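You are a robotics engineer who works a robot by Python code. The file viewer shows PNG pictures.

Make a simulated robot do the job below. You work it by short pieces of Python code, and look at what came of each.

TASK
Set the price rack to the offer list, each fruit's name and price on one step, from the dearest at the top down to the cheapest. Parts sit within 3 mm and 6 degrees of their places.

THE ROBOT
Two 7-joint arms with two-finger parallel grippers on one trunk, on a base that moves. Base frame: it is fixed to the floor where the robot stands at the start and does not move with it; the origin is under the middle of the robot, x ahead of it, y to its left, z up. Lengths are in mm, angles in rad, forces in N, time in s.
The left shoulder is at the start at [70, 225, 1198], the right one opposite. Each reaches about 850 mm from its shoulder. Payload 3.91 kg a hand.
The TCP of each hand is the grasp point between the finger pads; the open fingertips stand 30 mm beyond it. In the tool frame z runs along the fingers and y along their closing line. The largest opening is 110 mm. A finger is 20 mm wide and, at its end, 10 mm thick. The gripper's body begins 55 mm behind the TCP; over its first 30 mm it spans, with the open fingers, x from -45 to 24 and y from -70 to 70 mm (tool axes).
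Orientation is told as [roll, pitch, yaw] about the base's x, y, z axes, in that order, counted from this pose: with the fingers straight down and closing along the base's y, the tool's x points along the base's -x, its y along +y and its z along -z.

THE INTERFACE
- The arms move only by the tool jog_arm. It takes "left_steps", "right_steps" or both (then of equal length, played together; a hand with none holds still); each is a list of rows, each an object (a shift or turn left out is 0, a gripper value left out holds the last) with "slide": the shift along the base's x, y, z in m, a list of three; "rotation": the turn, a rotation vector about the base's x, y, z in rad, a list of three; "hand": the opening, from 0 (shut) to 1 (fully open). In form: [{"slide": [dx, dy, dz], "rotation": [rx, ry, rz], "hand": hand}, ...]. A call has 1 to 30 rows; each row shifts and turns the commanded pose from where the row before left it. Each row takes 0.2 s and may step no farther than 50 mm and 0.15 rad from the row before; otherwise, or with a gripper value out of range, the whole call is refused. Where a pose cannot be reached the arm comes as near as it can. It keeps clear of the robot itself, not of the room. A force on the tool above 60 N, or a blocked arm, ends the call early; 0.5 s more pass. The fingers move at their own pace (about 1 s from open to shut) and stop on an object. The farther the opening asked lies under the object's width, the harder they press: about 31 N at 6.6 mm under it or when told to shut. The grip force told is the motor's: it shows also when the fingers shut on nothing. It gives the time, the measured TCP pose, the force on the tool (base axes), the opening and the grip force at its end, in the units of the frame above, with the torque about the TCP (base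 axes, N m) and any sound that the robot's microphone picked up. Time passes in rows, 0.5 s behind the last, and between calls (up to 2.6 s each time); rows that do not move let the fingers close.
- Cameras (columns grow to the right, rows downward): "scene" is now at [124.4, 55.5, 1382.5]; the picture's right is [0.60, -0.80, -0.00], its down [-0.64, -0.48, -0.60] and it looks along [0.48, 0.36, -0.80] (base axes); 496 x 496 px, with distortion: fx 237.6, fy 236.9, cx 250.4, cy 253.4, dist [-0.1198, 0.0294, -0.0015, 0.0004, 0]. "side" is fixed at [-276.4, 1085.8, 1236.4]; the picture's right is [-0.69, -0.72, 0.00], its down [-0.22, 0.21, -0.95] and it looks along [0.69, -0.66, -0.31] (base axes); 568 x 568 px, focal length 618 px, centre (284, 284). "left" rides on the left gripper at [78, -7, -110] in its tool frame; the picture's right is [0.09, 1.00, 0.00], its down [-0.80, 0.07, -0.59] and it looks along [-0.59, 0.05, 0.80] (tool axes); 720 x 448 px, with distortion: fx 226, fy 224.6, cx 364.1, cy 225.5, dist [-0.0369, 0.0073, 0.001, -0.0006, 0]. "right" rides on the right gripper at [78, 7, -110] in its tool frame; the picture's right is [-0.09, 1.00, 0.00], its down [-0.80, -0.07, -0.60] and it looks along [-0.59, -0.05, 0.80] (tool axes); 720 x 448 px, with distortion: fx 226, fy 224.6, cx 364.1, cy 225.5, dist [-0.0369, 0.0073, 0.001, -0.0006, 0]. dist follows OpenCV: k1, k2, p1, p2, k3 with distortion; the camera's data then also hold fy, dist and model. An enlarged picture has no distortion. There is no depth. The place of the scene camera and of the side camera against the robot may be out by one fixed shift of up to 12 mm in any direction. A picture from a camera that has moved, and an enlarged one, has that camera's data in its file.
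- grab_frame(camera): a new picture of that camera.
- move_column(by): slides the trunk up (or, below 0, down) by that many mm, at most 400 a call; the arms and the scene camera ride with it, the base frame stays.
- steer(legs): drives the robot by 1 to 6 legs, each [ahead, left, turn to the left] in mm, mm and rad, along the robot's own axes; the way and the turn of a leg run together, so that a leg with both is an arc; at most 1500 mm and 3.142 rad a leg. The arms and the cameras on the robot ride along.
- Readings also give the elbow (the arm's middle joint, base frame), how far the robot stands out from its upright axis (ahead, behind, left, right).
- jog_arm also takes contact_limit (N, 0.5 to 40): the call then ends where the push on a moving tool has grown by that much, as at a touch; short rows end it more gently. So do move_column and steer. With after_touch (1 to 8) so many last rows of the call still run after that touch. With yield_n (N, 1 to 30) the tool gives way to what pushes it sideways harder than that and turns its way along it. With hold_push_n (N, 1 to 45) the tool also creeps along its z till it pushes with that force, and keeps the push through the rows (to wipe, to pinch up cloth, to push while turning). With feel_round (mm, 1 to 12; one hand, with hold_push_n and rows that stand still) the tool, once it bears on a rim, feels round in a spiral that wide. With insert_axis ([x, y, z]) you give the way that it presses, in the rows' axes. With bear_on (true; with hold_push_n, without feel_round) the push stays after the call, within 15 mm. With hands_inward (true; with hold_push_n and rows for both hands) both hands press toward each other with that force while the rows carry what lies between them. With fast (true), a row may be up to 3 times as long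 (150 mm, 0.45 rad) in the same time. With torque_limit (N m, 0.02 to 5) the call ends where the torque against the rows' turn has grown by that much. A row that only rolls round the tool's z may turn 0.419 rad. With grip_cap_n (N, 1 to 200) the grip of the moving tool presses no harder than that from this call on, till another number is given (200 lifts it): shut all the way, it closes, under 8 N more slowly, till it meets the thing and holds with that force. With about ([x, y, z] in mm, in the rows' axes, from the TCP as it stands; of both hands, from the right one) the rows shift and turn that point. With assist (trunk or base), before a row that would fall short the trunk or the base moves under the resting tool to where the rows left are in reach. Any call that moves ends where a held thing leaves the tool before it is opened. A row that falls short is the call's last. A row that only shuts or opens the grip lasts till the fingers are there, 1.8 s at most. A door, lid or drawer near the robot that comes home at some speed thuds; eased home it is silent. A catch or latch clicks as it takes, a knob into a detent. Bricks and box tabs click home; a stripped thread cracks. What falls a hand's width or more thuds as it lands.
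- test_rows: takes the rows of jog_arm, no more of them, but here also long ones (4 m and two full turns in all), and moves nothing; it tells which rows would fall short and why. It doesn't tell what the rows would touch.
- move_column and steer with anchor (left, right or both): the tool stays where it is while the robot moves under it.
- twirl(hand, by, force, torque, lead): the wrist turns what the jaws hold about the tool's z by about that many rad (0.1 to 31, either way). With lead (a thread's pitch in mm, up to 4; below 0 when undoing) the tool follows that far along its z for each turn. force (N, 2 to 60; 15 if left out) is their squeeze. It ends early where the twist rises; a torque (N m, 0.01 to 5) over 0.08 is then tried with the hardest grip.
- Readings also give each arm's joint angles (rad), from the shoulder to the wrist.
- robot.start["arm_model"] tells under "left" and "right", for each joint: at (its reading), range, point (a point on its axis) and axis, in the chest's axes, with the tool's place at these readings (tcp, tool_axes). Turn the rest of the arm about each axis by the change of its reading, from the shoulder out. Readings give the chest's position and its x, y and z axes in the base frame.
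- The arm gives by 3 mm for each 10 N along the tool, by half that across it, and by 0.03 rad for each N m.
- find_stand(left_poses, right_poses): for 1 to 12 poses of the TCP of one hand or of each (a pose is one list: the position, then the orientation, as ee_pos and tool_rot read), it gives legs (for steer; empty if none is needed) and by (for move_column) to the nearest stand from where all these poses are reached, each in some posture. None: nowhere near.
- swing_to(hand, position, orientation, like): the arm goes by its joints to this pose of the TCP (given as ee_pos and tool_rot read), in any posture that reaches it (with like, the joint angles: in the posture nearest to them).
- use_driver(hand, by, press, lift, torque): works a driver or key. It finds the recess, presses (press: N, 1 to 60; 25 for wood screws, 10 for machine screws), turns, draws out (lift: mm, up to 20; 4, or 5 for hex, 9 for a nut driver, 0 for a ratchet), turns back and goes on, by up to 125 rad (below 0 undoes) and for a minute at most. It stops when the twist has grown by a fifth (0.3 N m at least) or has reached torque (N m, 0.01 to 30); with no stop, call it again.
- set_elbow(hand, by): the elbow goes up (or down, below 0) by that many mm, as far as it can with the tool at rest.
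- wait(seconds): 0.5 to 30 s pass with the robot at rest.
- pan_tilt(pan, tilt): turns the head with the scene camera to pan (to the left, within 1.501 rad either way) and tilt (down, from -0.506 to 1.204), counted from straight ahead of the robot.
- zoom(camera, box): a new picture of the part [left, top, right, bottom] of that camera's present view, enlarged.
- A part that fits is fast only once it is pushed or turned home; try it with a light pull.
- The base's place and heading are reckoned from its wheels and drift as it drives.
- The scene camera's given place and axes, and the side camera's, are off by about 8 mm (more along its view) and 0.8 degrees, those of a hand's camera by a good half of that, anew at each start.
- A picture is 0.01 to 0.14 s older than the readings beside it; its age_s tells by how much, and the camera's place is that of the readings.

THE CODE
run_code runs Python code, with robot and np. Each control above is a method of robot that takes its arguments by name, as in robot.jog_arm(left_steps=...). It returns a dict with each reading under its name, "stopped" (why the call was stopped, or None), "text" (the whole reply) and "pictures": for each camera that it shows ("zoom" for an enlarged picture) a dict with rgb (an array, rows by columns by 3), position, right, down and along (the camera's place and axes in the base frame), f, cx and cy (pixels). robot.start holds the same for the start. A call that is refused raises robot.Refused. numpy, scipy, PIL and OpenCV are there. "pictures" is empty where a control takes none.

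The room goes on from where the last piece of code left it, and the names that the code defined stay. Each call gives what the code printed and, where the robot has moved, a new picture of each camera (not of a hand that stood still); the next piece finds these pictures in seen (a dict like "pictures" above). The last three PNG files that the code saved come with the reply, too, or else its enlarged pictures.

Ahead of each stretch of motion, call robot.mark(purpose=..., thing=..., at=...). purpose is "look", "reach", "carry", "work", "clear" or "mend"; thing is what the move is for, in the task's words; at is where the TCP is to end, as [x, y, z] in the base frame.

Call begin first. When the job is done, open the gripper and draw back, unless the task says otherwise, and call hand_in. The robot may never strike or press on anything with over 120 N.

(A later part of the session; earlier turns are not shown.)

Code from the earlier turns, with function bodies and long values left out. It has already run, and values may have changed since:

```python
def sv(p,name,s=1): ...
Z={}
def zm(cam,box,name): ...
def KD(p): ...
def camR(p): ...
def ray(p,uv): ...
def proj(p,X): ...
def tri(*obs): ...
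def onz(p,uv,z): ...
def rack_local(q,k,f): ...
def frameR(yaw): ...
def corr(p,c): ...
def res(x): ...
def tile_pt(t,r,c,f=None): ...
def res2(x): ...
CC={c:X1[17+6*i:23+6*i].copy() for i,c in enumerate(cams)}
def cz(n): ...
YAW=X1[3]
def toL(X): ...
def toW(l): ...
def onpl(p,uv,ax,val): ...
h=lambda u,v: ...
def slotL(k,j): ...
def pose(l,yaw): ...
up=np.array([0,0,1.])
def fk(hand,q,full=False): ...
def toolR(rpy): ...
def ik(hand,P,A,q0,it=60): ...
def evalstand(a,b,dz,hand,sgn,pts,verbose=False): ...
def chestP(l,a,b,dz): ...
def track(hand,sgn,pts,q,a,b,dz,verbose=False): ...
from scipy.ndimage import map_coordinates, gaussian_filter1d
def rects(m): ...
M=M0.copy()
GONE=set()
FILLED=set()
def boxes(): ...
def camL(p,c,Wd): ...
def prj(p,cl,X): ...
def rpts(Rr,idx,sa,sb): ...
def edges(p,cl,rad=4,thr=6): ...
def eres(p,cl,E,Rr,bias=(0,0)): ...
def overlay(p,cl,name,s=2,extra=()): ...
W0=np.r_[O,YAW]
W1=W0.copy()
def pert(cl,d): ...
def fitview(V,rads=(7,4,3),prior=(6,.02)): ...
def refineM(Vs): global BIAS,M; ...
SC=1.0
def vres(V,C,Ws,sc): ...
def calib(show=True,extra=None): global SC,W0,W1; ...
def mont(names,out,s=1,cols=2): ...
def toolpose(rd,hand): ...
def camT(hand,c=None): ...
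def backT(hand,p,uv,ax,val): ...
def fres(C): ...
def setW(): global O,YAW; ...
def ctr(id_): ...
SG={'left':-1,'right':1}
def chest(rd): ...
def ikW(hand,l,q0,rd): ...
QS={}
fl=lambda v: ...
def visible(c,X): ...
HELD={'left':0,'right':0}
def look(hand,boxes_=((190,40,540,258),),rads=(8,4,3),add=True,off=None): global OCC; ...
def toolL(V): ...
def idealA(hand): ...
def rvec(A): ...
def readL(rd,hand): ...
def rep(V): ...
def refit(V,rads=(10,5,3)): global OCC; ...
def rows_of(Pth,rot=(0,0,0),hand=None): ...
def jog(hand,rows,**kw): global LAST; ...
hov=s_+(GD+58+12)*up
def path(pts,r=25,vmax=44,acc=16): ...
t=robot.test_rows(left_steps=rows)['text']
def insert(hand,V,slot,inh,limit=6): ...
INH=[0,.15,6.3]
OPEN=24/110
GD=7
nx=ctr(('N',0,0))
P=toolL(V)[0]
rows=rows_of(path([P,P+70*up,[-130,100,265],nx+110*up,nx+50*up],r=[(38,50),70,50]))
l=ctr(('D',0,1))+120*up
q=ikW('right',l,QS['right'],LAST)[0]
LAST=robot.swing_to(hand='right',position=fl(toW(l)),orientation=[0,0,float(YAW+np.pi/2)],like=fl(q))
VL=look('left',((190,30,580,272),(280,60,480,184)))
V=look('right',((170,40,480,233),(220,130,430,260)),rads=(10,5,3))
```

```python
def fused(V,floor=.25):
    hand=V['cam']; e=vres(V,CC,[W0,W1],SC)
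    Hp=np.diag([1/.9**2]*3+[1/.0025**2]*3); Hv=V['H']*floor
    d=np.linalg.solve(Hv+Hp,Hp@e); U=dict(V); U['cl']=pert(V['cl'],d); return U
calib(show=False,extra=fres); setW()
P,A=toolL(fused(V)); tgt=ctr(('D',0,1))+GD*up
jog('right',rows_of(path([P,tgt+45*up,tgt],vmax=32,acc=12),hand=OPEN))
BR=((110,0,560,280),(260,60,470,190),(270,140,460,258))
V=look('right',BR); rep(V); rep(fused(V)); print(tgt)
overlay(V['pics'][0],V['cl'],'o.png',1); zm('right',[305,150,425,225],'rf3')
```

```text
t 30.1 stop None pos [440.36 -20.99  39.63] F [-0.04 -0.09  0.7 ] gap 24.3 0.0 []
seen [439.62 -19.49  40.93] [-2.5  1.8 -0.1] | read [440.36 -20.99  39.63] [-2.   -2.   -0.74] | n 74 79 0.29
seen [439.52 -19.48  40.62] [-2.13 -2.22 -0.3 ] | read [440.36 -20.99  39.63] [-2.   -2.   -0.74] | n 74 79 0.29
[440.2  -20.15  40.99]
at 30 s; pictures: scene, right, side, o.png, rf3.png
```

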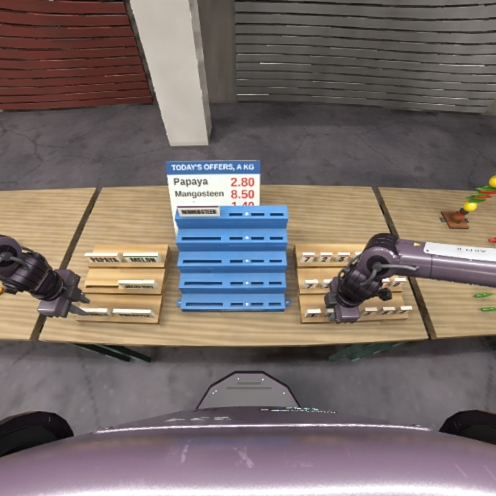

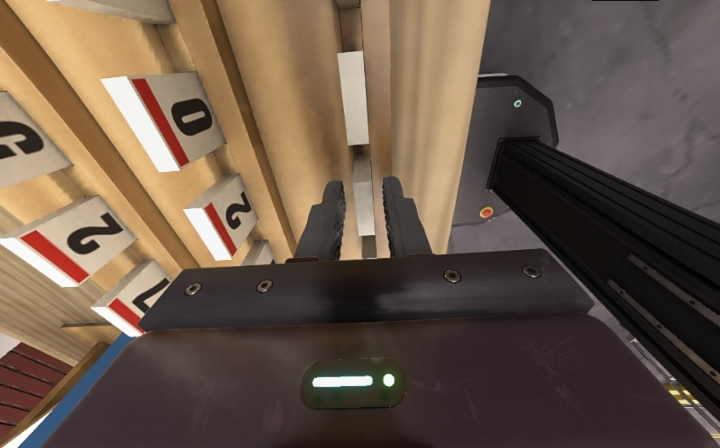

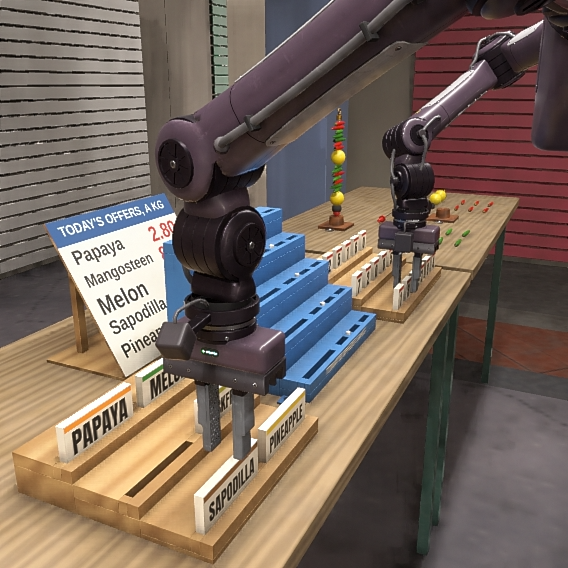

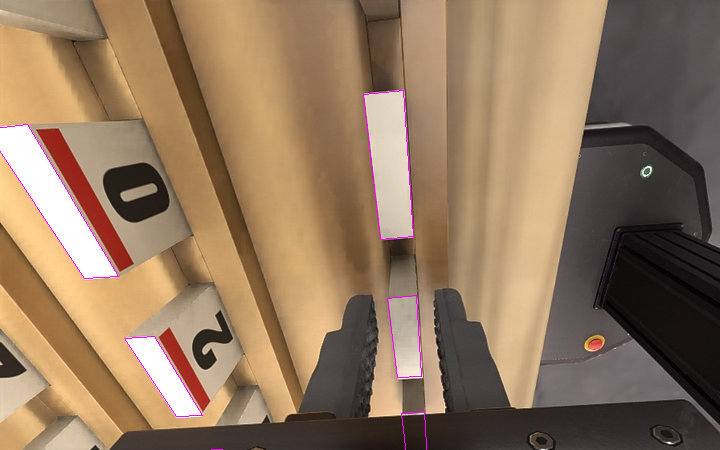

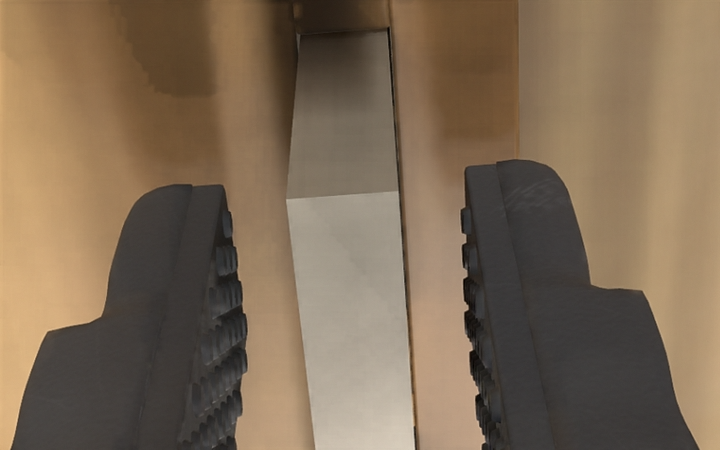

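```python
def clearance(hand,Pth,gap,held,skip=(30,14)):
    g=gap/2; T=[[-10,10,-g-10,g+10,5,30],[-12,12,-g-16,g+16,-55,5],[-45,24,-70,70,-85,-55],[-50,50,-70,70,-250,-85],[50,105,-32,32,-140,-88]]
    if held: T.append([-held/2,held/2,-5,5,7,65])
    T=np.array(T,float); T=np.c_[np.sort(T[:,:2]*SG[hand],axis=1),T[:,2:4],-T[:,5],-T[:,4]]
    B=list(boxes())
    for r in range(3): B+=[[356,692,-40+r*84.8,45+r*84.8,-29,-8+15.3*r],[-325,-65,-40+r*84.8,45+r*84.8,-29,-8+15.3*r]]
    for k in range(5): B.append([192,201,9+k*M[0],19+k*M[0],0,k*M[1]+8])
    B.append([-58,238,340,410,-29,210]); B=np.array(B)
    D=np.concatenate([np.linspace(a,b,8) for a,b in zip(Pth[:-1],Pth[1:])])
    near=lambda p,s:(np.linalg.norm((D-p)[:,:2],axis=1)<2.5)&(np.abs(D[:,2]-p[2])<s)
    D=D[~near(Pth[0],skip[0])&~near(Pth[-1],skip[1])]
    lo=D[:,None,None]+T[None,:,None,0::2]; hi=D[:,None,None]+T[None,:,None,1::2]
    d=np.linalg.norm(np.maximum(0,np.maximum(B[None,None,:,0::2]-hi,lo-B[None,None,:,1::2])),axis=3)
    i=np.unravel_index(d.argmin(),d.shape); return float(d.min()),D[i[0]],int(i[1])
HOV=11
def carry_path(hand,P,slot):
    hov=ctr(slot)+(GD+58+HOV)*up; ea=362 if hand=='right' else -85
    zc=max(hov[2]+28,P[2]+88,128 if slot[1]==0 and P[1]<0 else 150)
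    z1=max(P[2]+112,min(zc,P[2]+160)) if (zc>P[2]+100 or hov[1]>P[1]+40) else zc
    pts=[P,np.r_[P[:2],z1]]
    if abs(P[0]-ea)>40: pts.append([ea,hov[1]-(8 if slot[1]<4 else 25),zc])
    pts+=[np.r_[hov[:2],zc],hov]
    return path(pts,r=[(z1-P[2]-58,50)]+[60]*(len(pts)-4)+[(45,zc-hov[2]-2)]),hov
def inhand(hand,w,z0):
    box=[315,70,435,145] if hand=='left' else [305,130,425,205]
    p=robot.zoom(camera=hand,box=box)['pictures']['zoom']; ct=camT(hand); im=p['rgb'].astype(float); Z['ih']=p
    def scan(Xf,ss):
        pr=0
        for w_ in np.linspace(-1,1,7):
            u=prj(p,ct,np.array([Xf(s,w_) for s in ss])); pr=pr+np.array([map_coordinates(im[:,:,c],[u[:,1],u[:,0]],order=1,mode='nearest') for c in range(3)])/7
        g=np.linalg.norm(gaussian_filter1d(pr,2,axis=1,order=1),axis=0); return float(ss[g.argmax()])
    ss=np.arange(-2.5,2.5,.04)
    xb=scan(lambda s,v:[w/2+s,3*v,z0+56],ss); xt=scan(lambda s,v:[w/2+s,3*v,z0],ss)
    ys=[scan(lambda s,v:[w/2+xb,sg*5+s,z0+50+3*v],np.arange(-1.3,1.3,.04)) for sg in (-1,1)]
    print('  in hand: x foot %.2f top %.2f  y %.2f %.2f  z %.2f'%(xb,xt,*ys,z0)); return xb,xt,ys
def grasp_carry(hand,V,tile,slot,name):
    P,A=toolL(fused(V)); c=ctr(tile); e=c+GD*up-P
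    if np.abs(e).max()>3.5: raise RuntimeError('not over tile %s'%e)
    e[2]=0; e[np.abs(e)<.75]=0
    rows=(rows_of(np.array([P,P+e]),hand=0) if e.any() else [])+[{'hand':0.}]
    jog(hand,rows); P=P+e
    if not(np.linalg.norm(LAST[hand+'_ft_force'])<10 and 7<LAST[hand+'_finger_gap']<12): raise RuntimeError('grip')
    GONE.add(tile); HELD[hand]=110 if hand=='left' else 36; inh=A.T@(c-P)
    Pth,hov=carry_path(hand,P,slot); cl_=clearance(hand,Pth,10,HELD[hand]); rows=rows_of(Pth); t=robot.test_rows(**{hand+'_steps':rows})['text']
    print('  expected in hand',inh,'rows',len(rows),'clear',cl_,t)
    if cl_[0]<11 or not t.startswith('every'): raise RuntimeError('path')
    robot.mark(purpose='carry',thing=name,at=fl(toW(ctr(slot)+(42+GD)*up)))
    jog(hand,rows)
    if LAST['stopped']: raise RuntimeError('stopped')
    return inh
print([backT('right',Z['rf3'],uv,2,30) for uv in ((224,184),(465,165))])
for tl,sl in [(('D',0,1),('S',4,1)),(('D',2,2),('S',4,2)),(('D',2,5),('S',4,3)),(('D',0,0),('S',0,1)),(('D',1,5),('S',0,3)),(('D',0,3),('S',2,1)),(('N',0,0),('S',3,0)),(('N',0,1),('S',2,0)),(('N',2,0),('S',1,0)),(('N',2,1),('S',0,0))]:
    hd='right' if tl[0]=='D' else 'left'; GONE.add(tl); Pth,_=carry_path(hd,ctr(tl)+GD*up,sl); print(tl,sl,len(Pth),clearance(hd,Pth,10,36 if tl[0]=='D' else 110)); GONE.remove(tl)
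inh=grasp_carry('right',V,('D',0,1),('S',4,1),'digit tile 8')
BS={'right':((290,20,560,188),(300,120,510,251),(320,40,420,160)),'left':((200,60,440,260),(280,70,440,170),(230,140,420,258))}
V=look('right',BS['right']); rep(V); print(ctr(('S',4,1))+(GD+58+HOV)*up); ih=inhand('right',36,inh[2])
overlay(V['pics'][0],V['cl'],'o.png',1); sv(Z['ih'],'a.png'); zm('right',[180,0,380,125],'b')
```

```text
[array([  9.82, -12.91,  30.  ]), array([10.  , 12.99, 30.  ])]
('D', 0, 1) ('S', 4, 1) 17 (13.775389489162073, array([169.4 , 204.66, 266.37]), 5)
('D', 2, 2) ('S', 4, 2) 14 (16.487155750104204, array([229.25, 204.51, 266.3 ]), 5)
('D', 2, 5) ('S', 4, 3) 16 (14.502898678764446, array([663.92, 149.34, 102.1 ]), 5)
('D', 0, 0) ('S', 0, 1) 11 (14.557091766266836, array([384.27, -20.15,  71.56]), 5)
('D', 1, 5) ('S', 0, 3) 16 (16.749999562703362, array([663.92,  64.59,  89.05]), 5)
('D', 0, 3) ('S', 2, 1) 17 (13.63693793143315, array([169.29, 109.36, 175.99]), 5)
('N', 0, 0) ('S', 3, 0) 17 (15.928514109112626, array([-259.88,  -20.1 ,   72.93]), 5)
('N', 0, 1) ('S', 2, 0) 13 (14.382414423078728, array([-130.04,  -20.1 ,   71.38]), 5)
('N', 2, 0) ('S', 1, 0) 14 (16.156140735515898, array([-255.92,  147.27,  131.44]), 5)
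('N', 2, 1) ('S', 0, 0) 14 (15.570753567672035, array([-130.04,  149.44,  103.17]), 5)
  t 31.0 stop None pos [440.19 -21.46  39.63] F [0.13 0.06 0.6 ] gap 8.8 31.4 []
  expected in hand [0.67 0.66 6.64] rows 16 clear (13.768906827362274, array([169.4 , 204.66, 266.36]), 5) every row is in reach
  t 34.6 stop None pos [166.52 202.67 256.23] F [-0.02  0.22 -0.6 ] gap 8.8 30.9 []
seen [166.16 203.63 256.94] [ 0.14 -4.82 -1.01] | read [166.52 202.67 256.23] [-2.   -2.   -0.74] | n 352 354 0.08
[166.53 205.03 256.39]
  in hand: x foot -0.26 top 0.26  y -0.30 -0.14  z 6.64
at 35 s; pictures: scene, right, side, o.png, a.png, b.png
```

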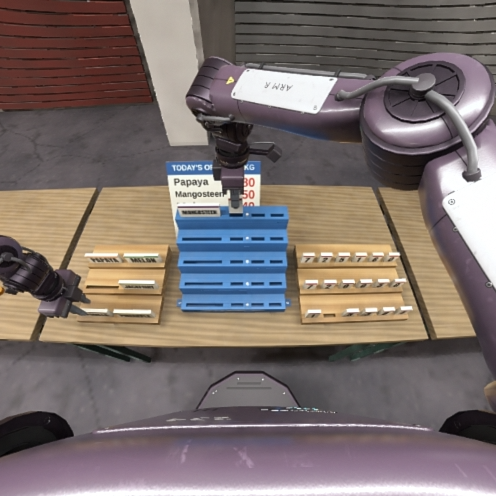

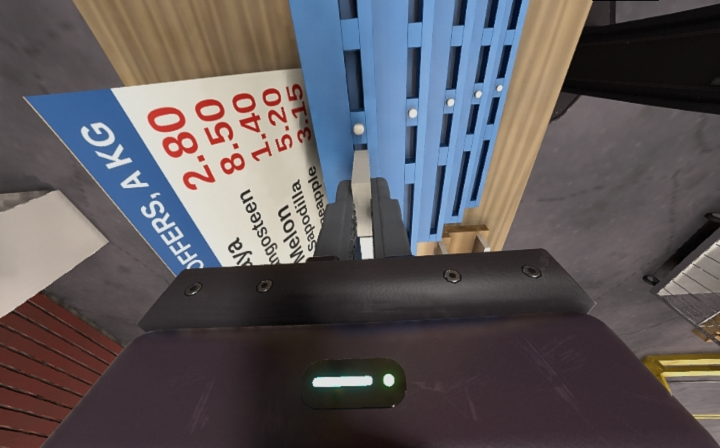

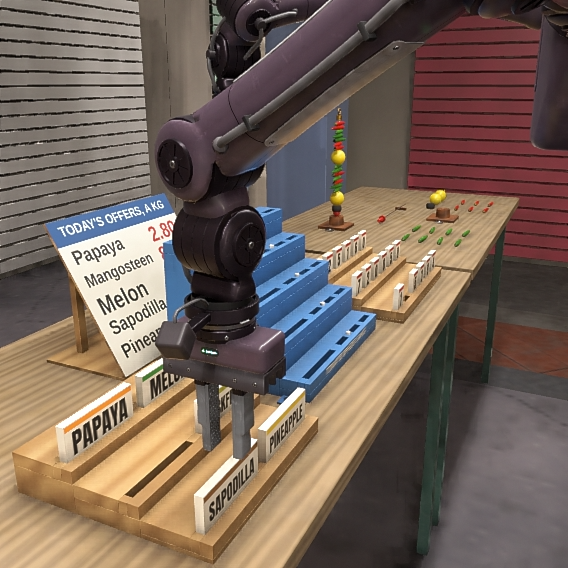

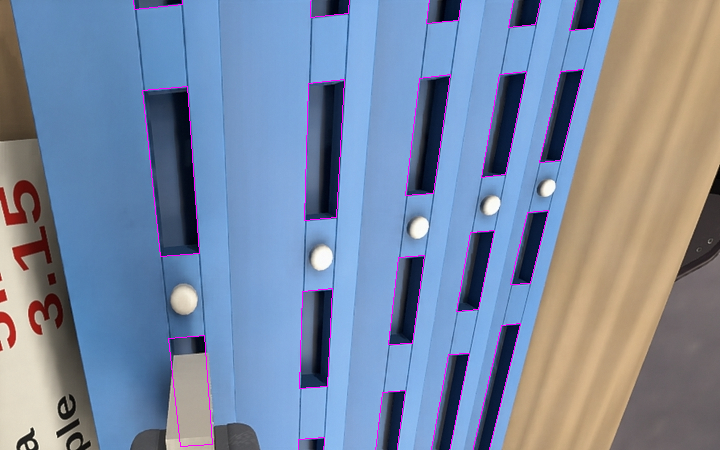

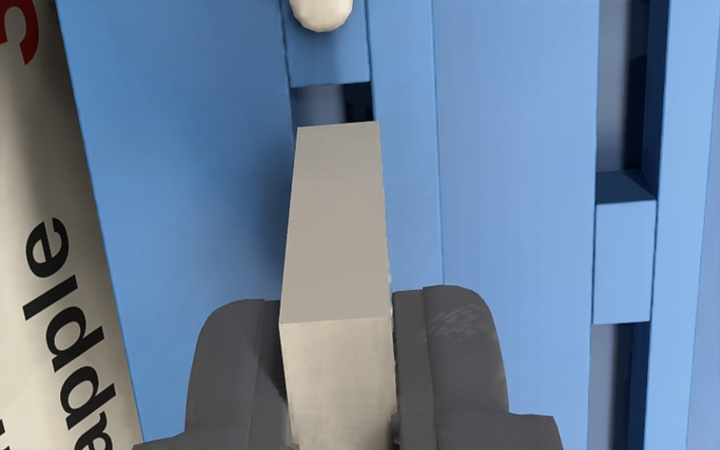

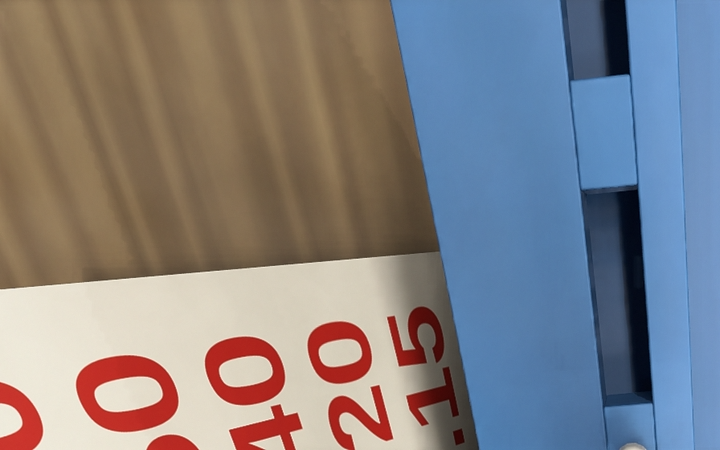

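```python
insert('right',V,('S',4,1),[ih[0],np.mean(ih[2]),inh[2]])
V=look('right',BS['right'],add=False); rep(V); print(ctr(('S',4,1))+(42+inh[2])*up, LAST['right_joint angles'])
zm('scene',[170,180,295,240],'a')
```

```text
foot error [-0.31 -1.17 11.91]
  t 36.9 stop None pos [167.07 204.7  229.73] F [-1.39 -0.01 -0.2 ] gap 8.8 31.4 []
seen [166.56 204.76 230.27] [ 1.33 -3.12 -0.14] | read [167.07 204.7  229.73] [-2.   -1.    0.26] | n 330 330 0.08
[166.53 205.03 229.02] [1.754, -0.206, -2.108, 0.801, -1.26, 0.524, 1.031]
at 37 s; pictures: scene, right, side, a.png
```

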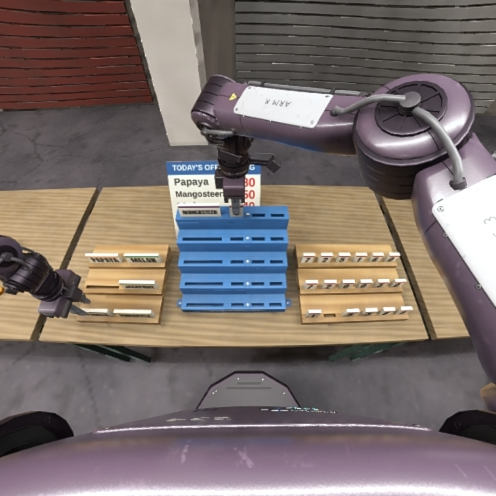

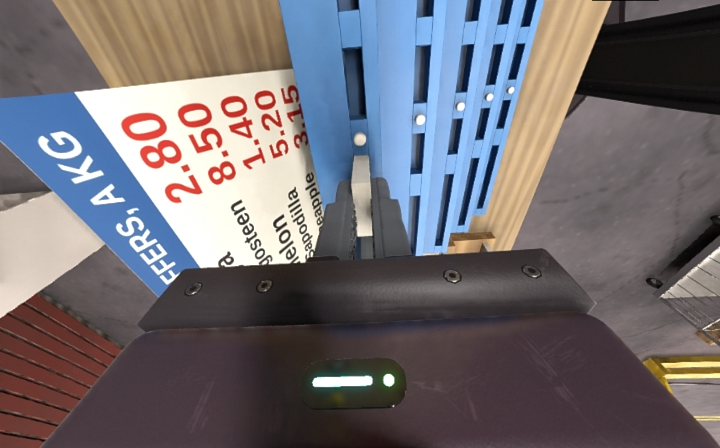

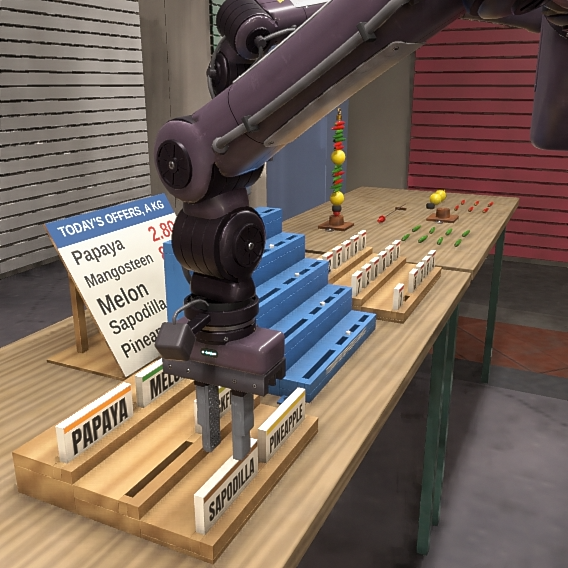

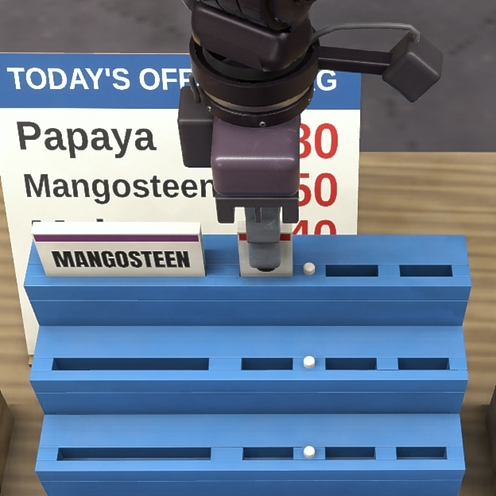

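```python
def reach_path(hand,P,tile,zend=GD):
    tg=ctr(tile)+zend*up; ea=345 if hand=='right' else -60
    zc=max(P[2]+52,ctr(tile)[2]+62,125 if tg[1]>100 or P[1]>100 else 112 if tg[1]>30 else 0); z2=max(ctr(tile)[2]+75,min(zc,150)) if zc>ctr(tile)[2]+75 else zc
    pts=[P,np.r_[P[:2],zc]]
    if abs(tg[0]-ea)>30: pts.append([ea,P[1]-(10 if tg[1]>P[1]-20 else .35*(P[1]-tg[1])),zc])
    pts+=[np.r_[tg[:2],z2],tg]
    return path(pts,r=[(zc-P[2]-22,45)]+[60]*(len(pts)-4)+[(55,z2-max(tg[2],ctr(tile)[2]+36))])
def release(hand,slot,name,P):
    robot.mark(purpose='clear',thing=name,at=fl(toW(P)))
    jog(hand,[{'hand':OPEN}]); HELD[hand]=0; FILLED.add(slot)
def reach(hand,P,tile,name,zend=GD):
    Pth=reach_path(hand,P,tile,zend); cl_=clearance(hand,Pth,24,0,skip=(40,40)); rows=rows_of(Pth); t=robot.test_rows(**{hand+'_steps':rows})['text']
    print('  rows',len(rows),'clear',cl_,t)
    if cl_[0]<11 or not t.startswith('every'): raise RuntimeError('path')
    robot.mark(purpose='reach',thing=name,at=fl(toW(Pth[-1]))); jog(hand,rows)
    if LAST['stopped']: raise RuntimeError('stopped')
def insert(hand,V,slot,inh,limit=7):
    P,A=toolL(fused(V,1)); foot=P+A@(np.array(inh)+[0,0,58]); s_=ctr(slot); e=s_-foot
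    print('  foot error',-e)
    if np.abs(e[:2]).max()>4: raise RuntimeError('far off')
    yawe=rvec(A@idealA(hand).T)[2]; drop=-e[2]+16+1.2
    rows=rows_of(np.array([[0,0,0],[e[0]*.7,e[1]*.7,-2.5],[e[0],e[1],-6]]),rot=[0,0,-yawe*.7 if abs(yawe)>.003 else 0])
    n=int(np.ceil((drop-6)/4.8)); rows+=rows_of(np.outer(np.linspace(0,6-drop,n+1),up))
    jog(hand,rows,contact_limit=limit)
    U=look(hand,BS[hand],add=False); P=toolL(fused(U,1))[0]; left_=P[2]-(s_[2]+42+inh[2]); print('  seated: at',P,'left to go %.1f'%left_)
    if left_>2: raise RuntimeError('not seated')
    return P
BT={'right':BR,'left':((150,0,580,267),(260,40,480,177),(260,140,470,270))}
P=toolL(V)[0]; calib(show=False,extra=fres); setW()
release('right',('S',4,1),'digit tile 8',P); reach('right',P-.7*up,('D',2,2),'digit tile 5')
V=look('right',BR,add=False); rep(fused(V)); print(ctr(('D',2,2)))
inh=grasp_carry('right',V,('D',2,2),('S',4,2),'digit tile 5')
V=look('right',BS['right']); rep(V); print(ctr(('S',4,2))+(GD+58+HOV)*up); ih=inhand('right',36,inh[2])
zm('scene',[170,180,295,240],'a')
```

```text
t 38.3 stop None pos [168.08 205.4  230.58] F [ 0.01 -0.54  0.1 ] gap 23.9 0.0 []
  rows 14 clear (6.332363740257193, array([169.11, 204.48, 258.72]), 0) every row is in reach
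Traceback (most recent call last):
  File "code34", line 31, in <module>
    release('right',('S',4,1),'digit tile 8',P); reach('right',P-.7*up,('D',2,2),'digit tile 5')
                                                 ~~~~~^^^^^^^^^^^^^^^^^^^^^^^^^^^^^^^^^^^^^^^^^^
  File "code34", line 15, in reach
    if cl_[0]<11 or not t.startswith('every'): raise RuntimeError('path')
                                               ^^^^^^^^^^^^^^^^^^^^^^^^^^
RuntimeError: path
at 38 s; pictures: scene, right, side
```

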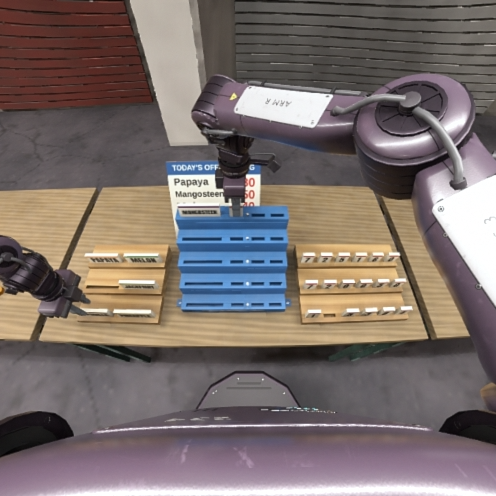

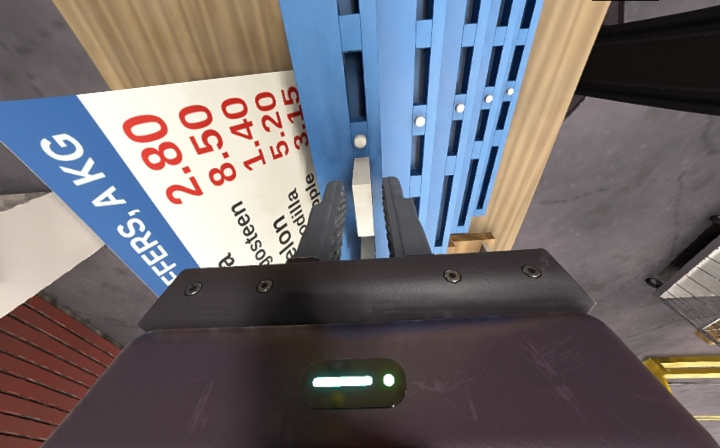

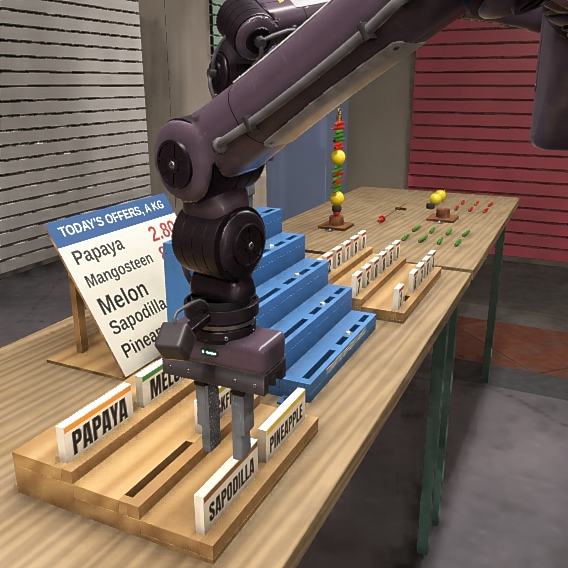

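```python
def reach_path(hand,P,tile,zend=GD):
    c=ctr(tile); tg=c+zend*up; ea=345 if hand=='right' else -60
    zc=max(P[2]+60,c[2]+72,125 if tg[1]>100 or P[1]>100 else 112 if tg[1]>30 else 0); z2=max(c[2]+80,min(zc,c[2]+125)) if zc>c[2]+80 else zc
    pts=[P,np.r_[P[:2],zc]]
    if abs(tg[0]-ea)>45: pts.append([ea,P[1]-(10 if tg[1]>P[1]-20 else .35*(P[1]-tg[1])),zc])
    pts+=[np.r_[tg[:2],z2],tg]
    return path(pts,r=[(zc-P[2]-32,45)]+[60]*(len(pts)-4)+[(55,z2-max(tg[2],c[2]+42))],acc=14)
PLAN=[(('D',2,2),('S',4,2),'digit tile 5'),(('D',2,5),('S',4,3),'digit tile 0'),
(('N',0,0),('S',3,0),'Sapodilla name tile'),(('D',1,4),('S',3,1),'digit tile 5'),(('D',2,1),('S',3,2),'digit tile 2'),(('D',1,5),('S',3,3),'digit tile 0'),
(('N',0,1),('S',2,0),'Pineapple name tile'),(('D',0,3),('S',2,1),'digit tile 3'),(('D',2,3),('S',2,2),'digit tile 1'),(('D',0,2),('S',2,3),'digit tile 5'),
(('N',2,0),('S',1,0),'Papaya name tile'),(('D',1,1),('S',1,1),'digit tile 2'),(('D',0,4),('S',1,2),'digit tile 8'),(('D',1,3),('S',1,3),'digit tile 0'),
(('N',2,1),('S',0,0),'Melon name tile'),(('D',0,0),('S',0,1),'digit tile 1'),(('D',0,5),('S',0,2),'digit tile 4'),(('D',1,2),('S',0,3),'digit tile 0')]
g0,f0=set(GONE),set(FILLED); last={'left':('S',4,0),'right':('S',4,1)}
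for tl,sl,nm in PLAN:
    hd='right' if tl[0]=='D' else 'left'
    p1=reach_path(hd,ctr(last[hd])+49*up,tl); c1=clearance(hd,p1,24,0,skip=(40,40)); GONE.add(tl)
    p2,_=carry_path(hd,ctr(tl)+GD*up,sl); c2=clearance(hd,p2,10,36 if tl[0]=='D' else 110); FILLED.add(sl); last[hd]=sl
    print(tl,sl,len(p1),round(c1[0],1),c1[1:],len(p2),round(c2[0],1),c2[1:])
GONE,FILLED=g0,f0
```

```text
('D', 2, 2) ('S', 4, 2) 16 13.2 (array([169.79, 204.67, 265.57]), 0) 14 16.5 (array([229.25, 204.51, 266.3 ]), 5)
('D', 2, 5) ('S', 4, 3) 18 13.3 (array([229.74, 204.49, 265.72]), 0) 16 14.5 (array([663.92, 149.34, 102.1 ]), 5)
('N', 0, 0) ('S', 3, 0) 18 12.2 (array([ 67.15, 203.5 , 264.61]), 0) 17 15.9 (array([-259.88,  -20.1 ,   72.93]), 5)
('D', 1, 4) ('S', 3, 1) 17 11.9 (array([280.59, 203.4 , 264.24]), 0) 18 13.7 (array([169.33, 157.13, 221.14]), 5)
('D', 2, 1) ('S', 3, 2) 14 13.9 (array([170.06, 157.05, 221.15]), 0) 12 14.2 (array([440.2 , 149.34, 101.81]), 5)
('D', 1, 5) ('S', 3, 3) 18 13.2 (array([229.61, 156.39, 220.46]), 0) 17 15.9 (array([663.92,  64.59,  88.22]), 5)
('N', 0, 1) ('S', 2, 0) 15 11.8 (array([ 67.12, 156.03, 219.11]), 0) 13 14.4 (array([-130.04,  -20.1 ,   71.38]), 5)
('D', 0, 3) ('S', 2, 1) 16 11.7 (array([280.42, 155.35, 219.01]), 0) 17 13.6 (array([169.29, 109.36, 175.99]), 5)
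('D', 2, 3) ('S', 2, 2) 17 11.8 (array([169.33, 109.31, 173.97]), 0) 14 16.6 (array([229.35, 109.3 , 176.18]), 5)
('D', 0, 2) ('S', 2, 3) 15 11.7 (array([229.06, 108.47, 173.92]), 0) 13 17.5 (array([496.13, -20.15,  74.5 ]), 5)
('N', 2, 0) ('S', 1, 0) 15 13.4 (array([ 66.3 , 109.21, 175.64]), 0) 14 16.2 (array([-255.92,  147.27,  131.44]), 5)
('D', 1, 1) ('S', 1, 1) 12 15.0 (array([282.92, 108.4 , 177.17]), 0) 12 14.0 (array([169.42,  61.57, 131.34]), 5)
('D', 0, 4) ('S', 1, 2) 18 12.4 (array([169.48,  61.22, 129.47]), 0) 15 14.3 (array([607.99, -20.15,  71.29]), 5)
('D', 1, 3) ('S', 1, 3) 15 11.7 (array([229.21,  61.46, 128.75]), 0) 12 14.1 (array([552.06,  64.59,  86.45]), 5)
('N', 2, 1) ('S', 0, 0) 12 13.7 (array([ 66.19,  61.42, 130.83]), 0) 14 15.6 (array([-130.04,  149.44,  103.17]), 5)
('D', 0, 0) ('S', 0, 1) 11 13.6 (array([281.93,  58.95, 130.69]), 0) 11 14.6 (array([384.27, -20.15,  71.56]), 5)
('D', 0, 5) ('S', 0, 2) 18 12.8 (array([660.89, -19.94,  76.76]), 0) 16 14.5 (array([663.92, -20.15,  71.49]), 5)
('D', 1, 2) ('S', 0, 3) 13 12.5 (array([492.88,  63.29,  91.77]), 0) 12 16.1 (array([279.13,  13.84,  90.28]), 5)
at 38 s; pictures: none, as the robot has not moved
```

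```python
def here(hand): return toolL(fused(look(hand,BS[hand],add=False),1))[0]
reach('right',here('right')-.7*up,('D',2,2),'digit tile 5')
V=look('right',BR,add=False); rep(fused(V)); print(ctr(('D',2,2)))
inh=grasp_carry('right',V,('D',2,2),('S',4,2),'digit tile 5')
V=look('right',BS['right']); rep(V); print(ctr(('S',4,2))+(GD+58+HOV)*up); ih=inhand('right',36,inh[2])
zm('scene',[170,180,295,240],'a')
```

```text
rows 15 clear (13.125123596570148, array([171.12, 204.41, 265.51]), 0) every row is in reach
  t 42.3 stop None pos [497.69 148.86  69.88] F [-0.34  0.24  0.7 ] gap 23.9 0.1 []
seen [496.56 149.37  69.48] [-2.61  0.04  0.57] | read [497.69 148.86  69.88] [-4.   -1.    0.67] | n 84 87 0.21
[496.13 149.34  64.49]
  t 43.3 stop None pos [497.88 149.11  70.28] F [ 1.09 -0.52 -0.1 ] gap 9.1 31.0 []
  expected in hand [-0.43  0.01  4.99] rows 13 clear (15.13281145592341, array([496.56, 149.37, 102.73]), 5) every row is in reach
  t 47.0 stop None pos [227.28 205.9  256.58] F [-0.7  -0.16 -0.1 ] gap 9.1 30.7 []
seen [226.97 205.68 256.2 ] [-1.21 -3.64  0.68] | read [227.28 205.9  256.58] [-4.   -1.    0.67] | n 369 369 0.08
[226.45 205.03 256.39]
  in hand: x foot -0.86 top -0.26  y -0.14 -0.02  z 4.99
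at 47 s; pictures: scene, right, side, a.png
```

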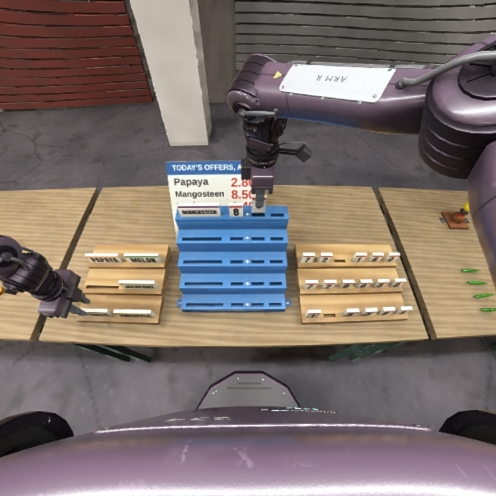

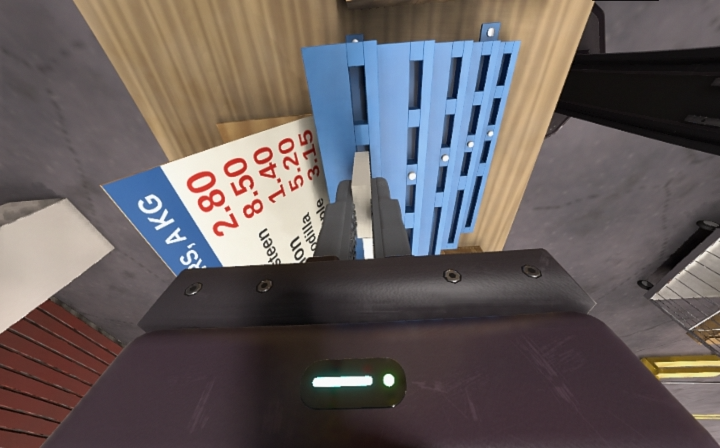

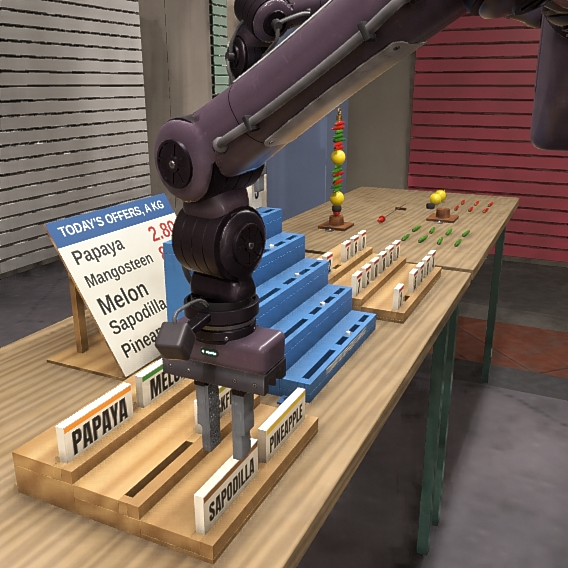

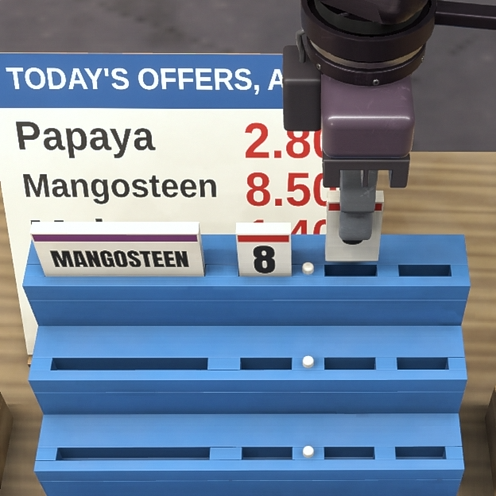

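```python
def place(hand,inh,slot,name,V=None):
    if V is None: V=look(hand,BS[hand]); rep(V)
    xb,xt,ys=inhand(hand,HELD[hand],inh[2])
    if abs(xb-inh[0])>1.8 or abs(xb-xt)>1.5: raise RuntimeError('tile moved in hand?')
    y=np.mean(ys) if abs(ys[0]-ys[1])<.5 else 0
    P=insert(hand,V,slot,[xb,y,inh[2]]); release(hand,slot,name,P)
def pick(hand,tile,slot,name):
    V=look(hand,BT[hand],add=False); rep(fused(V)); print('  tile',ctr(tile))
    return grasp_carry(hand,V,tile,slot,name)
place('right',inh,*PLAN[0][1:],V=V)
tl,sl,nm=PLAN[1]
reach('right',here('right'),tl,nm); inh=pick('right',tl,sl,nm); place('right',inh,sl,nm)
zm('scene',[170,180,295,240],'a')
```

```text
in hand: x foot -0.86 top -0.26  y -0.14 -0.02  z 4.99
  foot error [-0.12  0.66 12.74]
  t 48.7 stop None pos [228.27 206.27 228.18] F [ 0.11 -1.97  0.  ] gap 9.1 31.6 []
  seated: at [227.21 205.5  228.28] left to go 0.9
  t 49.5 stop None pos [226.   204.78 227.28] F [-1.04 -0.78 -0.6 ] gap 24.1 0.1 []
  rows 17 clear (11.08117590781157, array([229.98, 204.59, 263.47]), 0) every row is in reach
  t 54.0 stop None pos [665.16 148.72  71.08] F [-0.15 -0.69  0.2 ] gap 24.1 0.0 []
seen [662.67 148.26  70.37] [ 0.68 -0.83  1.94] | read [665.16 148.72  71.08] [1.   1.   2.67] | n 45 45 0.11
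  tile [663.92 149.34  64.49]
  t 54.8 stop None pos [663.24 149.87  70.88] F [ 0.33  0.3  -0.1 ] gap 9.1 30.6 []
  expected in hand [-0.    0.    5.89] rows 16 clear (14.733759238723074, array([663.92, 149.34, 102.33]), 5) every row is in reach
  t 59.0 stop None pos [280.52 207.04 257.18] F [-0.14 -0.37 -0.8 ] gap 9.1 31.3 []
seen [279.77 206.48 256.55] [ 2.   -3.71  1.03] | read [280.52 207.04 257.18] [-2.   -2.    2.67] | n 302 302 0.06
  in hand: x foot -0.38 top 0.26  y -0.14 0.02  z 5.89
  foot error [ 1.24  1.65 12.16]
  t 60.8 stop None pos [278.22 204.06 229.28] F [ 0.6  -0.12  3.3 ] gap 9.1 30.9 []
  seated: at [278.09 204.36 229.06] left to go 0.8
  t 62.0 stop None pos [279.38 204.58 229.48] F [ 0.58 -0.43  1.1 ] gap 23.8 0.1 []
at 62 s; pictures: scene, right, side, a.png
```

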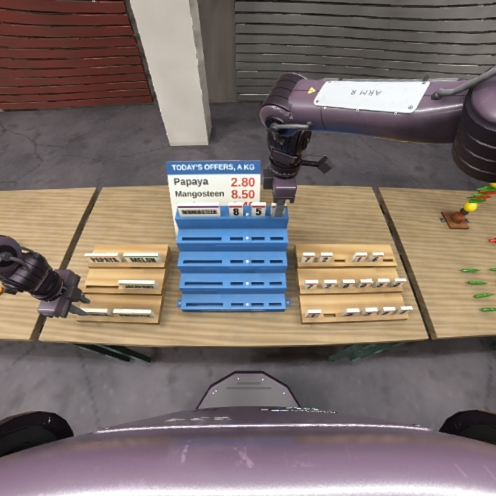

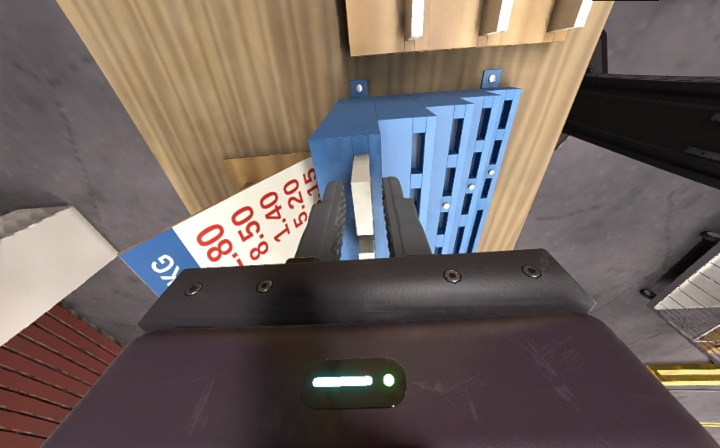

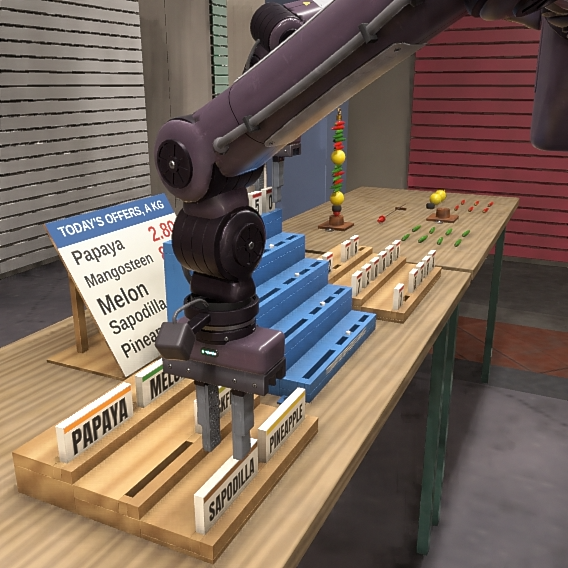

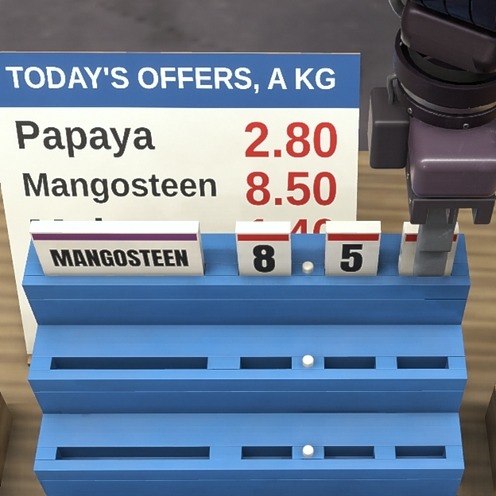

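```python
def handover(h1,tile1,h2,tile2,name2,Pth=None):
    # h1 leaves the rack for the spot over its next tile, while h2 goes down astride its tile
    global LAST
    if Pth is None: Pth=reach_path(h1,here(h1),tile1,50)
    cl_=clearance(h1,Pth,24,0,skip=(40,0)); r1=rows_of(Pth)
    P2=toolL(fused(look(h2,BT[h2],add=False)))[0]; tg=ctr(tile2)+GD*up
    if np.abs((P2-tg)[:2]).max()>4: raise RuntimeError('not over tile %s'%(P2-tg))
    r2=rows_of(path([P2,tg],acc=10)); r2=[{'slide':[0.,0.,0.]}]*(len(r1)-len(r2))+r2
    kw={h1+'_steps':r1,h2+'_steps':r2}; t=robot.test_rows(**kw)['text']; print('  rows',len(r1),'clear',cl_,t)
    if cl_[0]<9 or not t.startswith('every'): raise RuntimeError('path')
    robot.mark(purpose='reach',thing=name2,at=fl(toW(tg)))
    LAST=robot.jog_arm(**kw); print('  t',LAST['clock'],LAST['stopped'],toL(LAST['left_ee_pos']),toL(LAST['right_ee_pos']))
    if LAST['stopped']: raise RuntimeError('stopped')
def reach(hand,P,tile,name,zend=GD):
    Pth=reach_path(hand,P,tile,zend); cl_=clearance(hand,Pth,24,0,skip=(40,40)); rows=rows_of(Pth); t=robot.test_rows(**{hand+'_steps':rows})['text']
    print('  rows',len(rows),'clear',cl_,t)
    if cl_[0]<9 or not t.startswith('every'): raise RuntimeError('path')
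    robot.mark(purpose='reach',thing=name,at=fl(toW(Pth[-1]))); jog(hand,rows)
    if LAST['stopped']: raise RuntimeError('stopped')
calib(show=False,extra=fres); setW()
tl,sl,nm=PLAN[2]
handover('right',PLAN[3][0],'left',tl,nm)
inh=pick('left',tl,sl,nm); place('left',inh,sl,nm)
zm('side',[155,170,315,330],'a')
```

```text
rows 15 clear (11.81037257280181, array([279.68, 202.7 , 264.2 ]), 0) every row is in reach
  t 66.0 None [-257.45  -19.81   43.09] [608.67  63.93  97.69]
seen [-258.31  -18.33   41.92] [ 2.16 -2.32  1.09] | read [-257.45  -19.81   43.09] [ 2.   -4.    1.25] | n 42 43 0.05
  tile [-259.88  -20.1    33.95]
  t 66.9 stop None pos [-259.76  -22.25   41.89] F [-0.96  0.58  0.4 ] gap 8.9 31.2 []
  expected in hand [ 0.02 -0.02  7.98] rows 16 clear (16.892603994525615, array([-259.88,  -20.1 ,   73.89]), 5) every row is in reach
  t 71.3 stop None pos [ 69.59 156.3  212.69] F [ 0.08 -0.35 -0.1 ] gap 8.8 31.3 []
seen [ 69.26 156.28 211.84] [ 0.82 -1.61  0.23] | read [ 69.59 156.3  212.69] [ 0.   -4.    1.24] | n 224 224 0.12
  in hand: x foot -0.90 top -0.98  y 0.06 0.30  z 7.98
  foot error [ 0.6  -0.73 10.56]
  t 73.0 stop None pos [ 69.58 155.44 183.89] F [-0.66  1.64  4.7 ] gap 8.8 31.1 []
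  seated: at [ 68.4  156.32 184.34] left to go -0.9
  t 74.9 stop None pos [ 69.83 155.24 183.89] F [-0.2   0.61 -0.1 ] gap 23.9 0.1 []
at 75 s; pictures: scene, right, left, side, a.png
```

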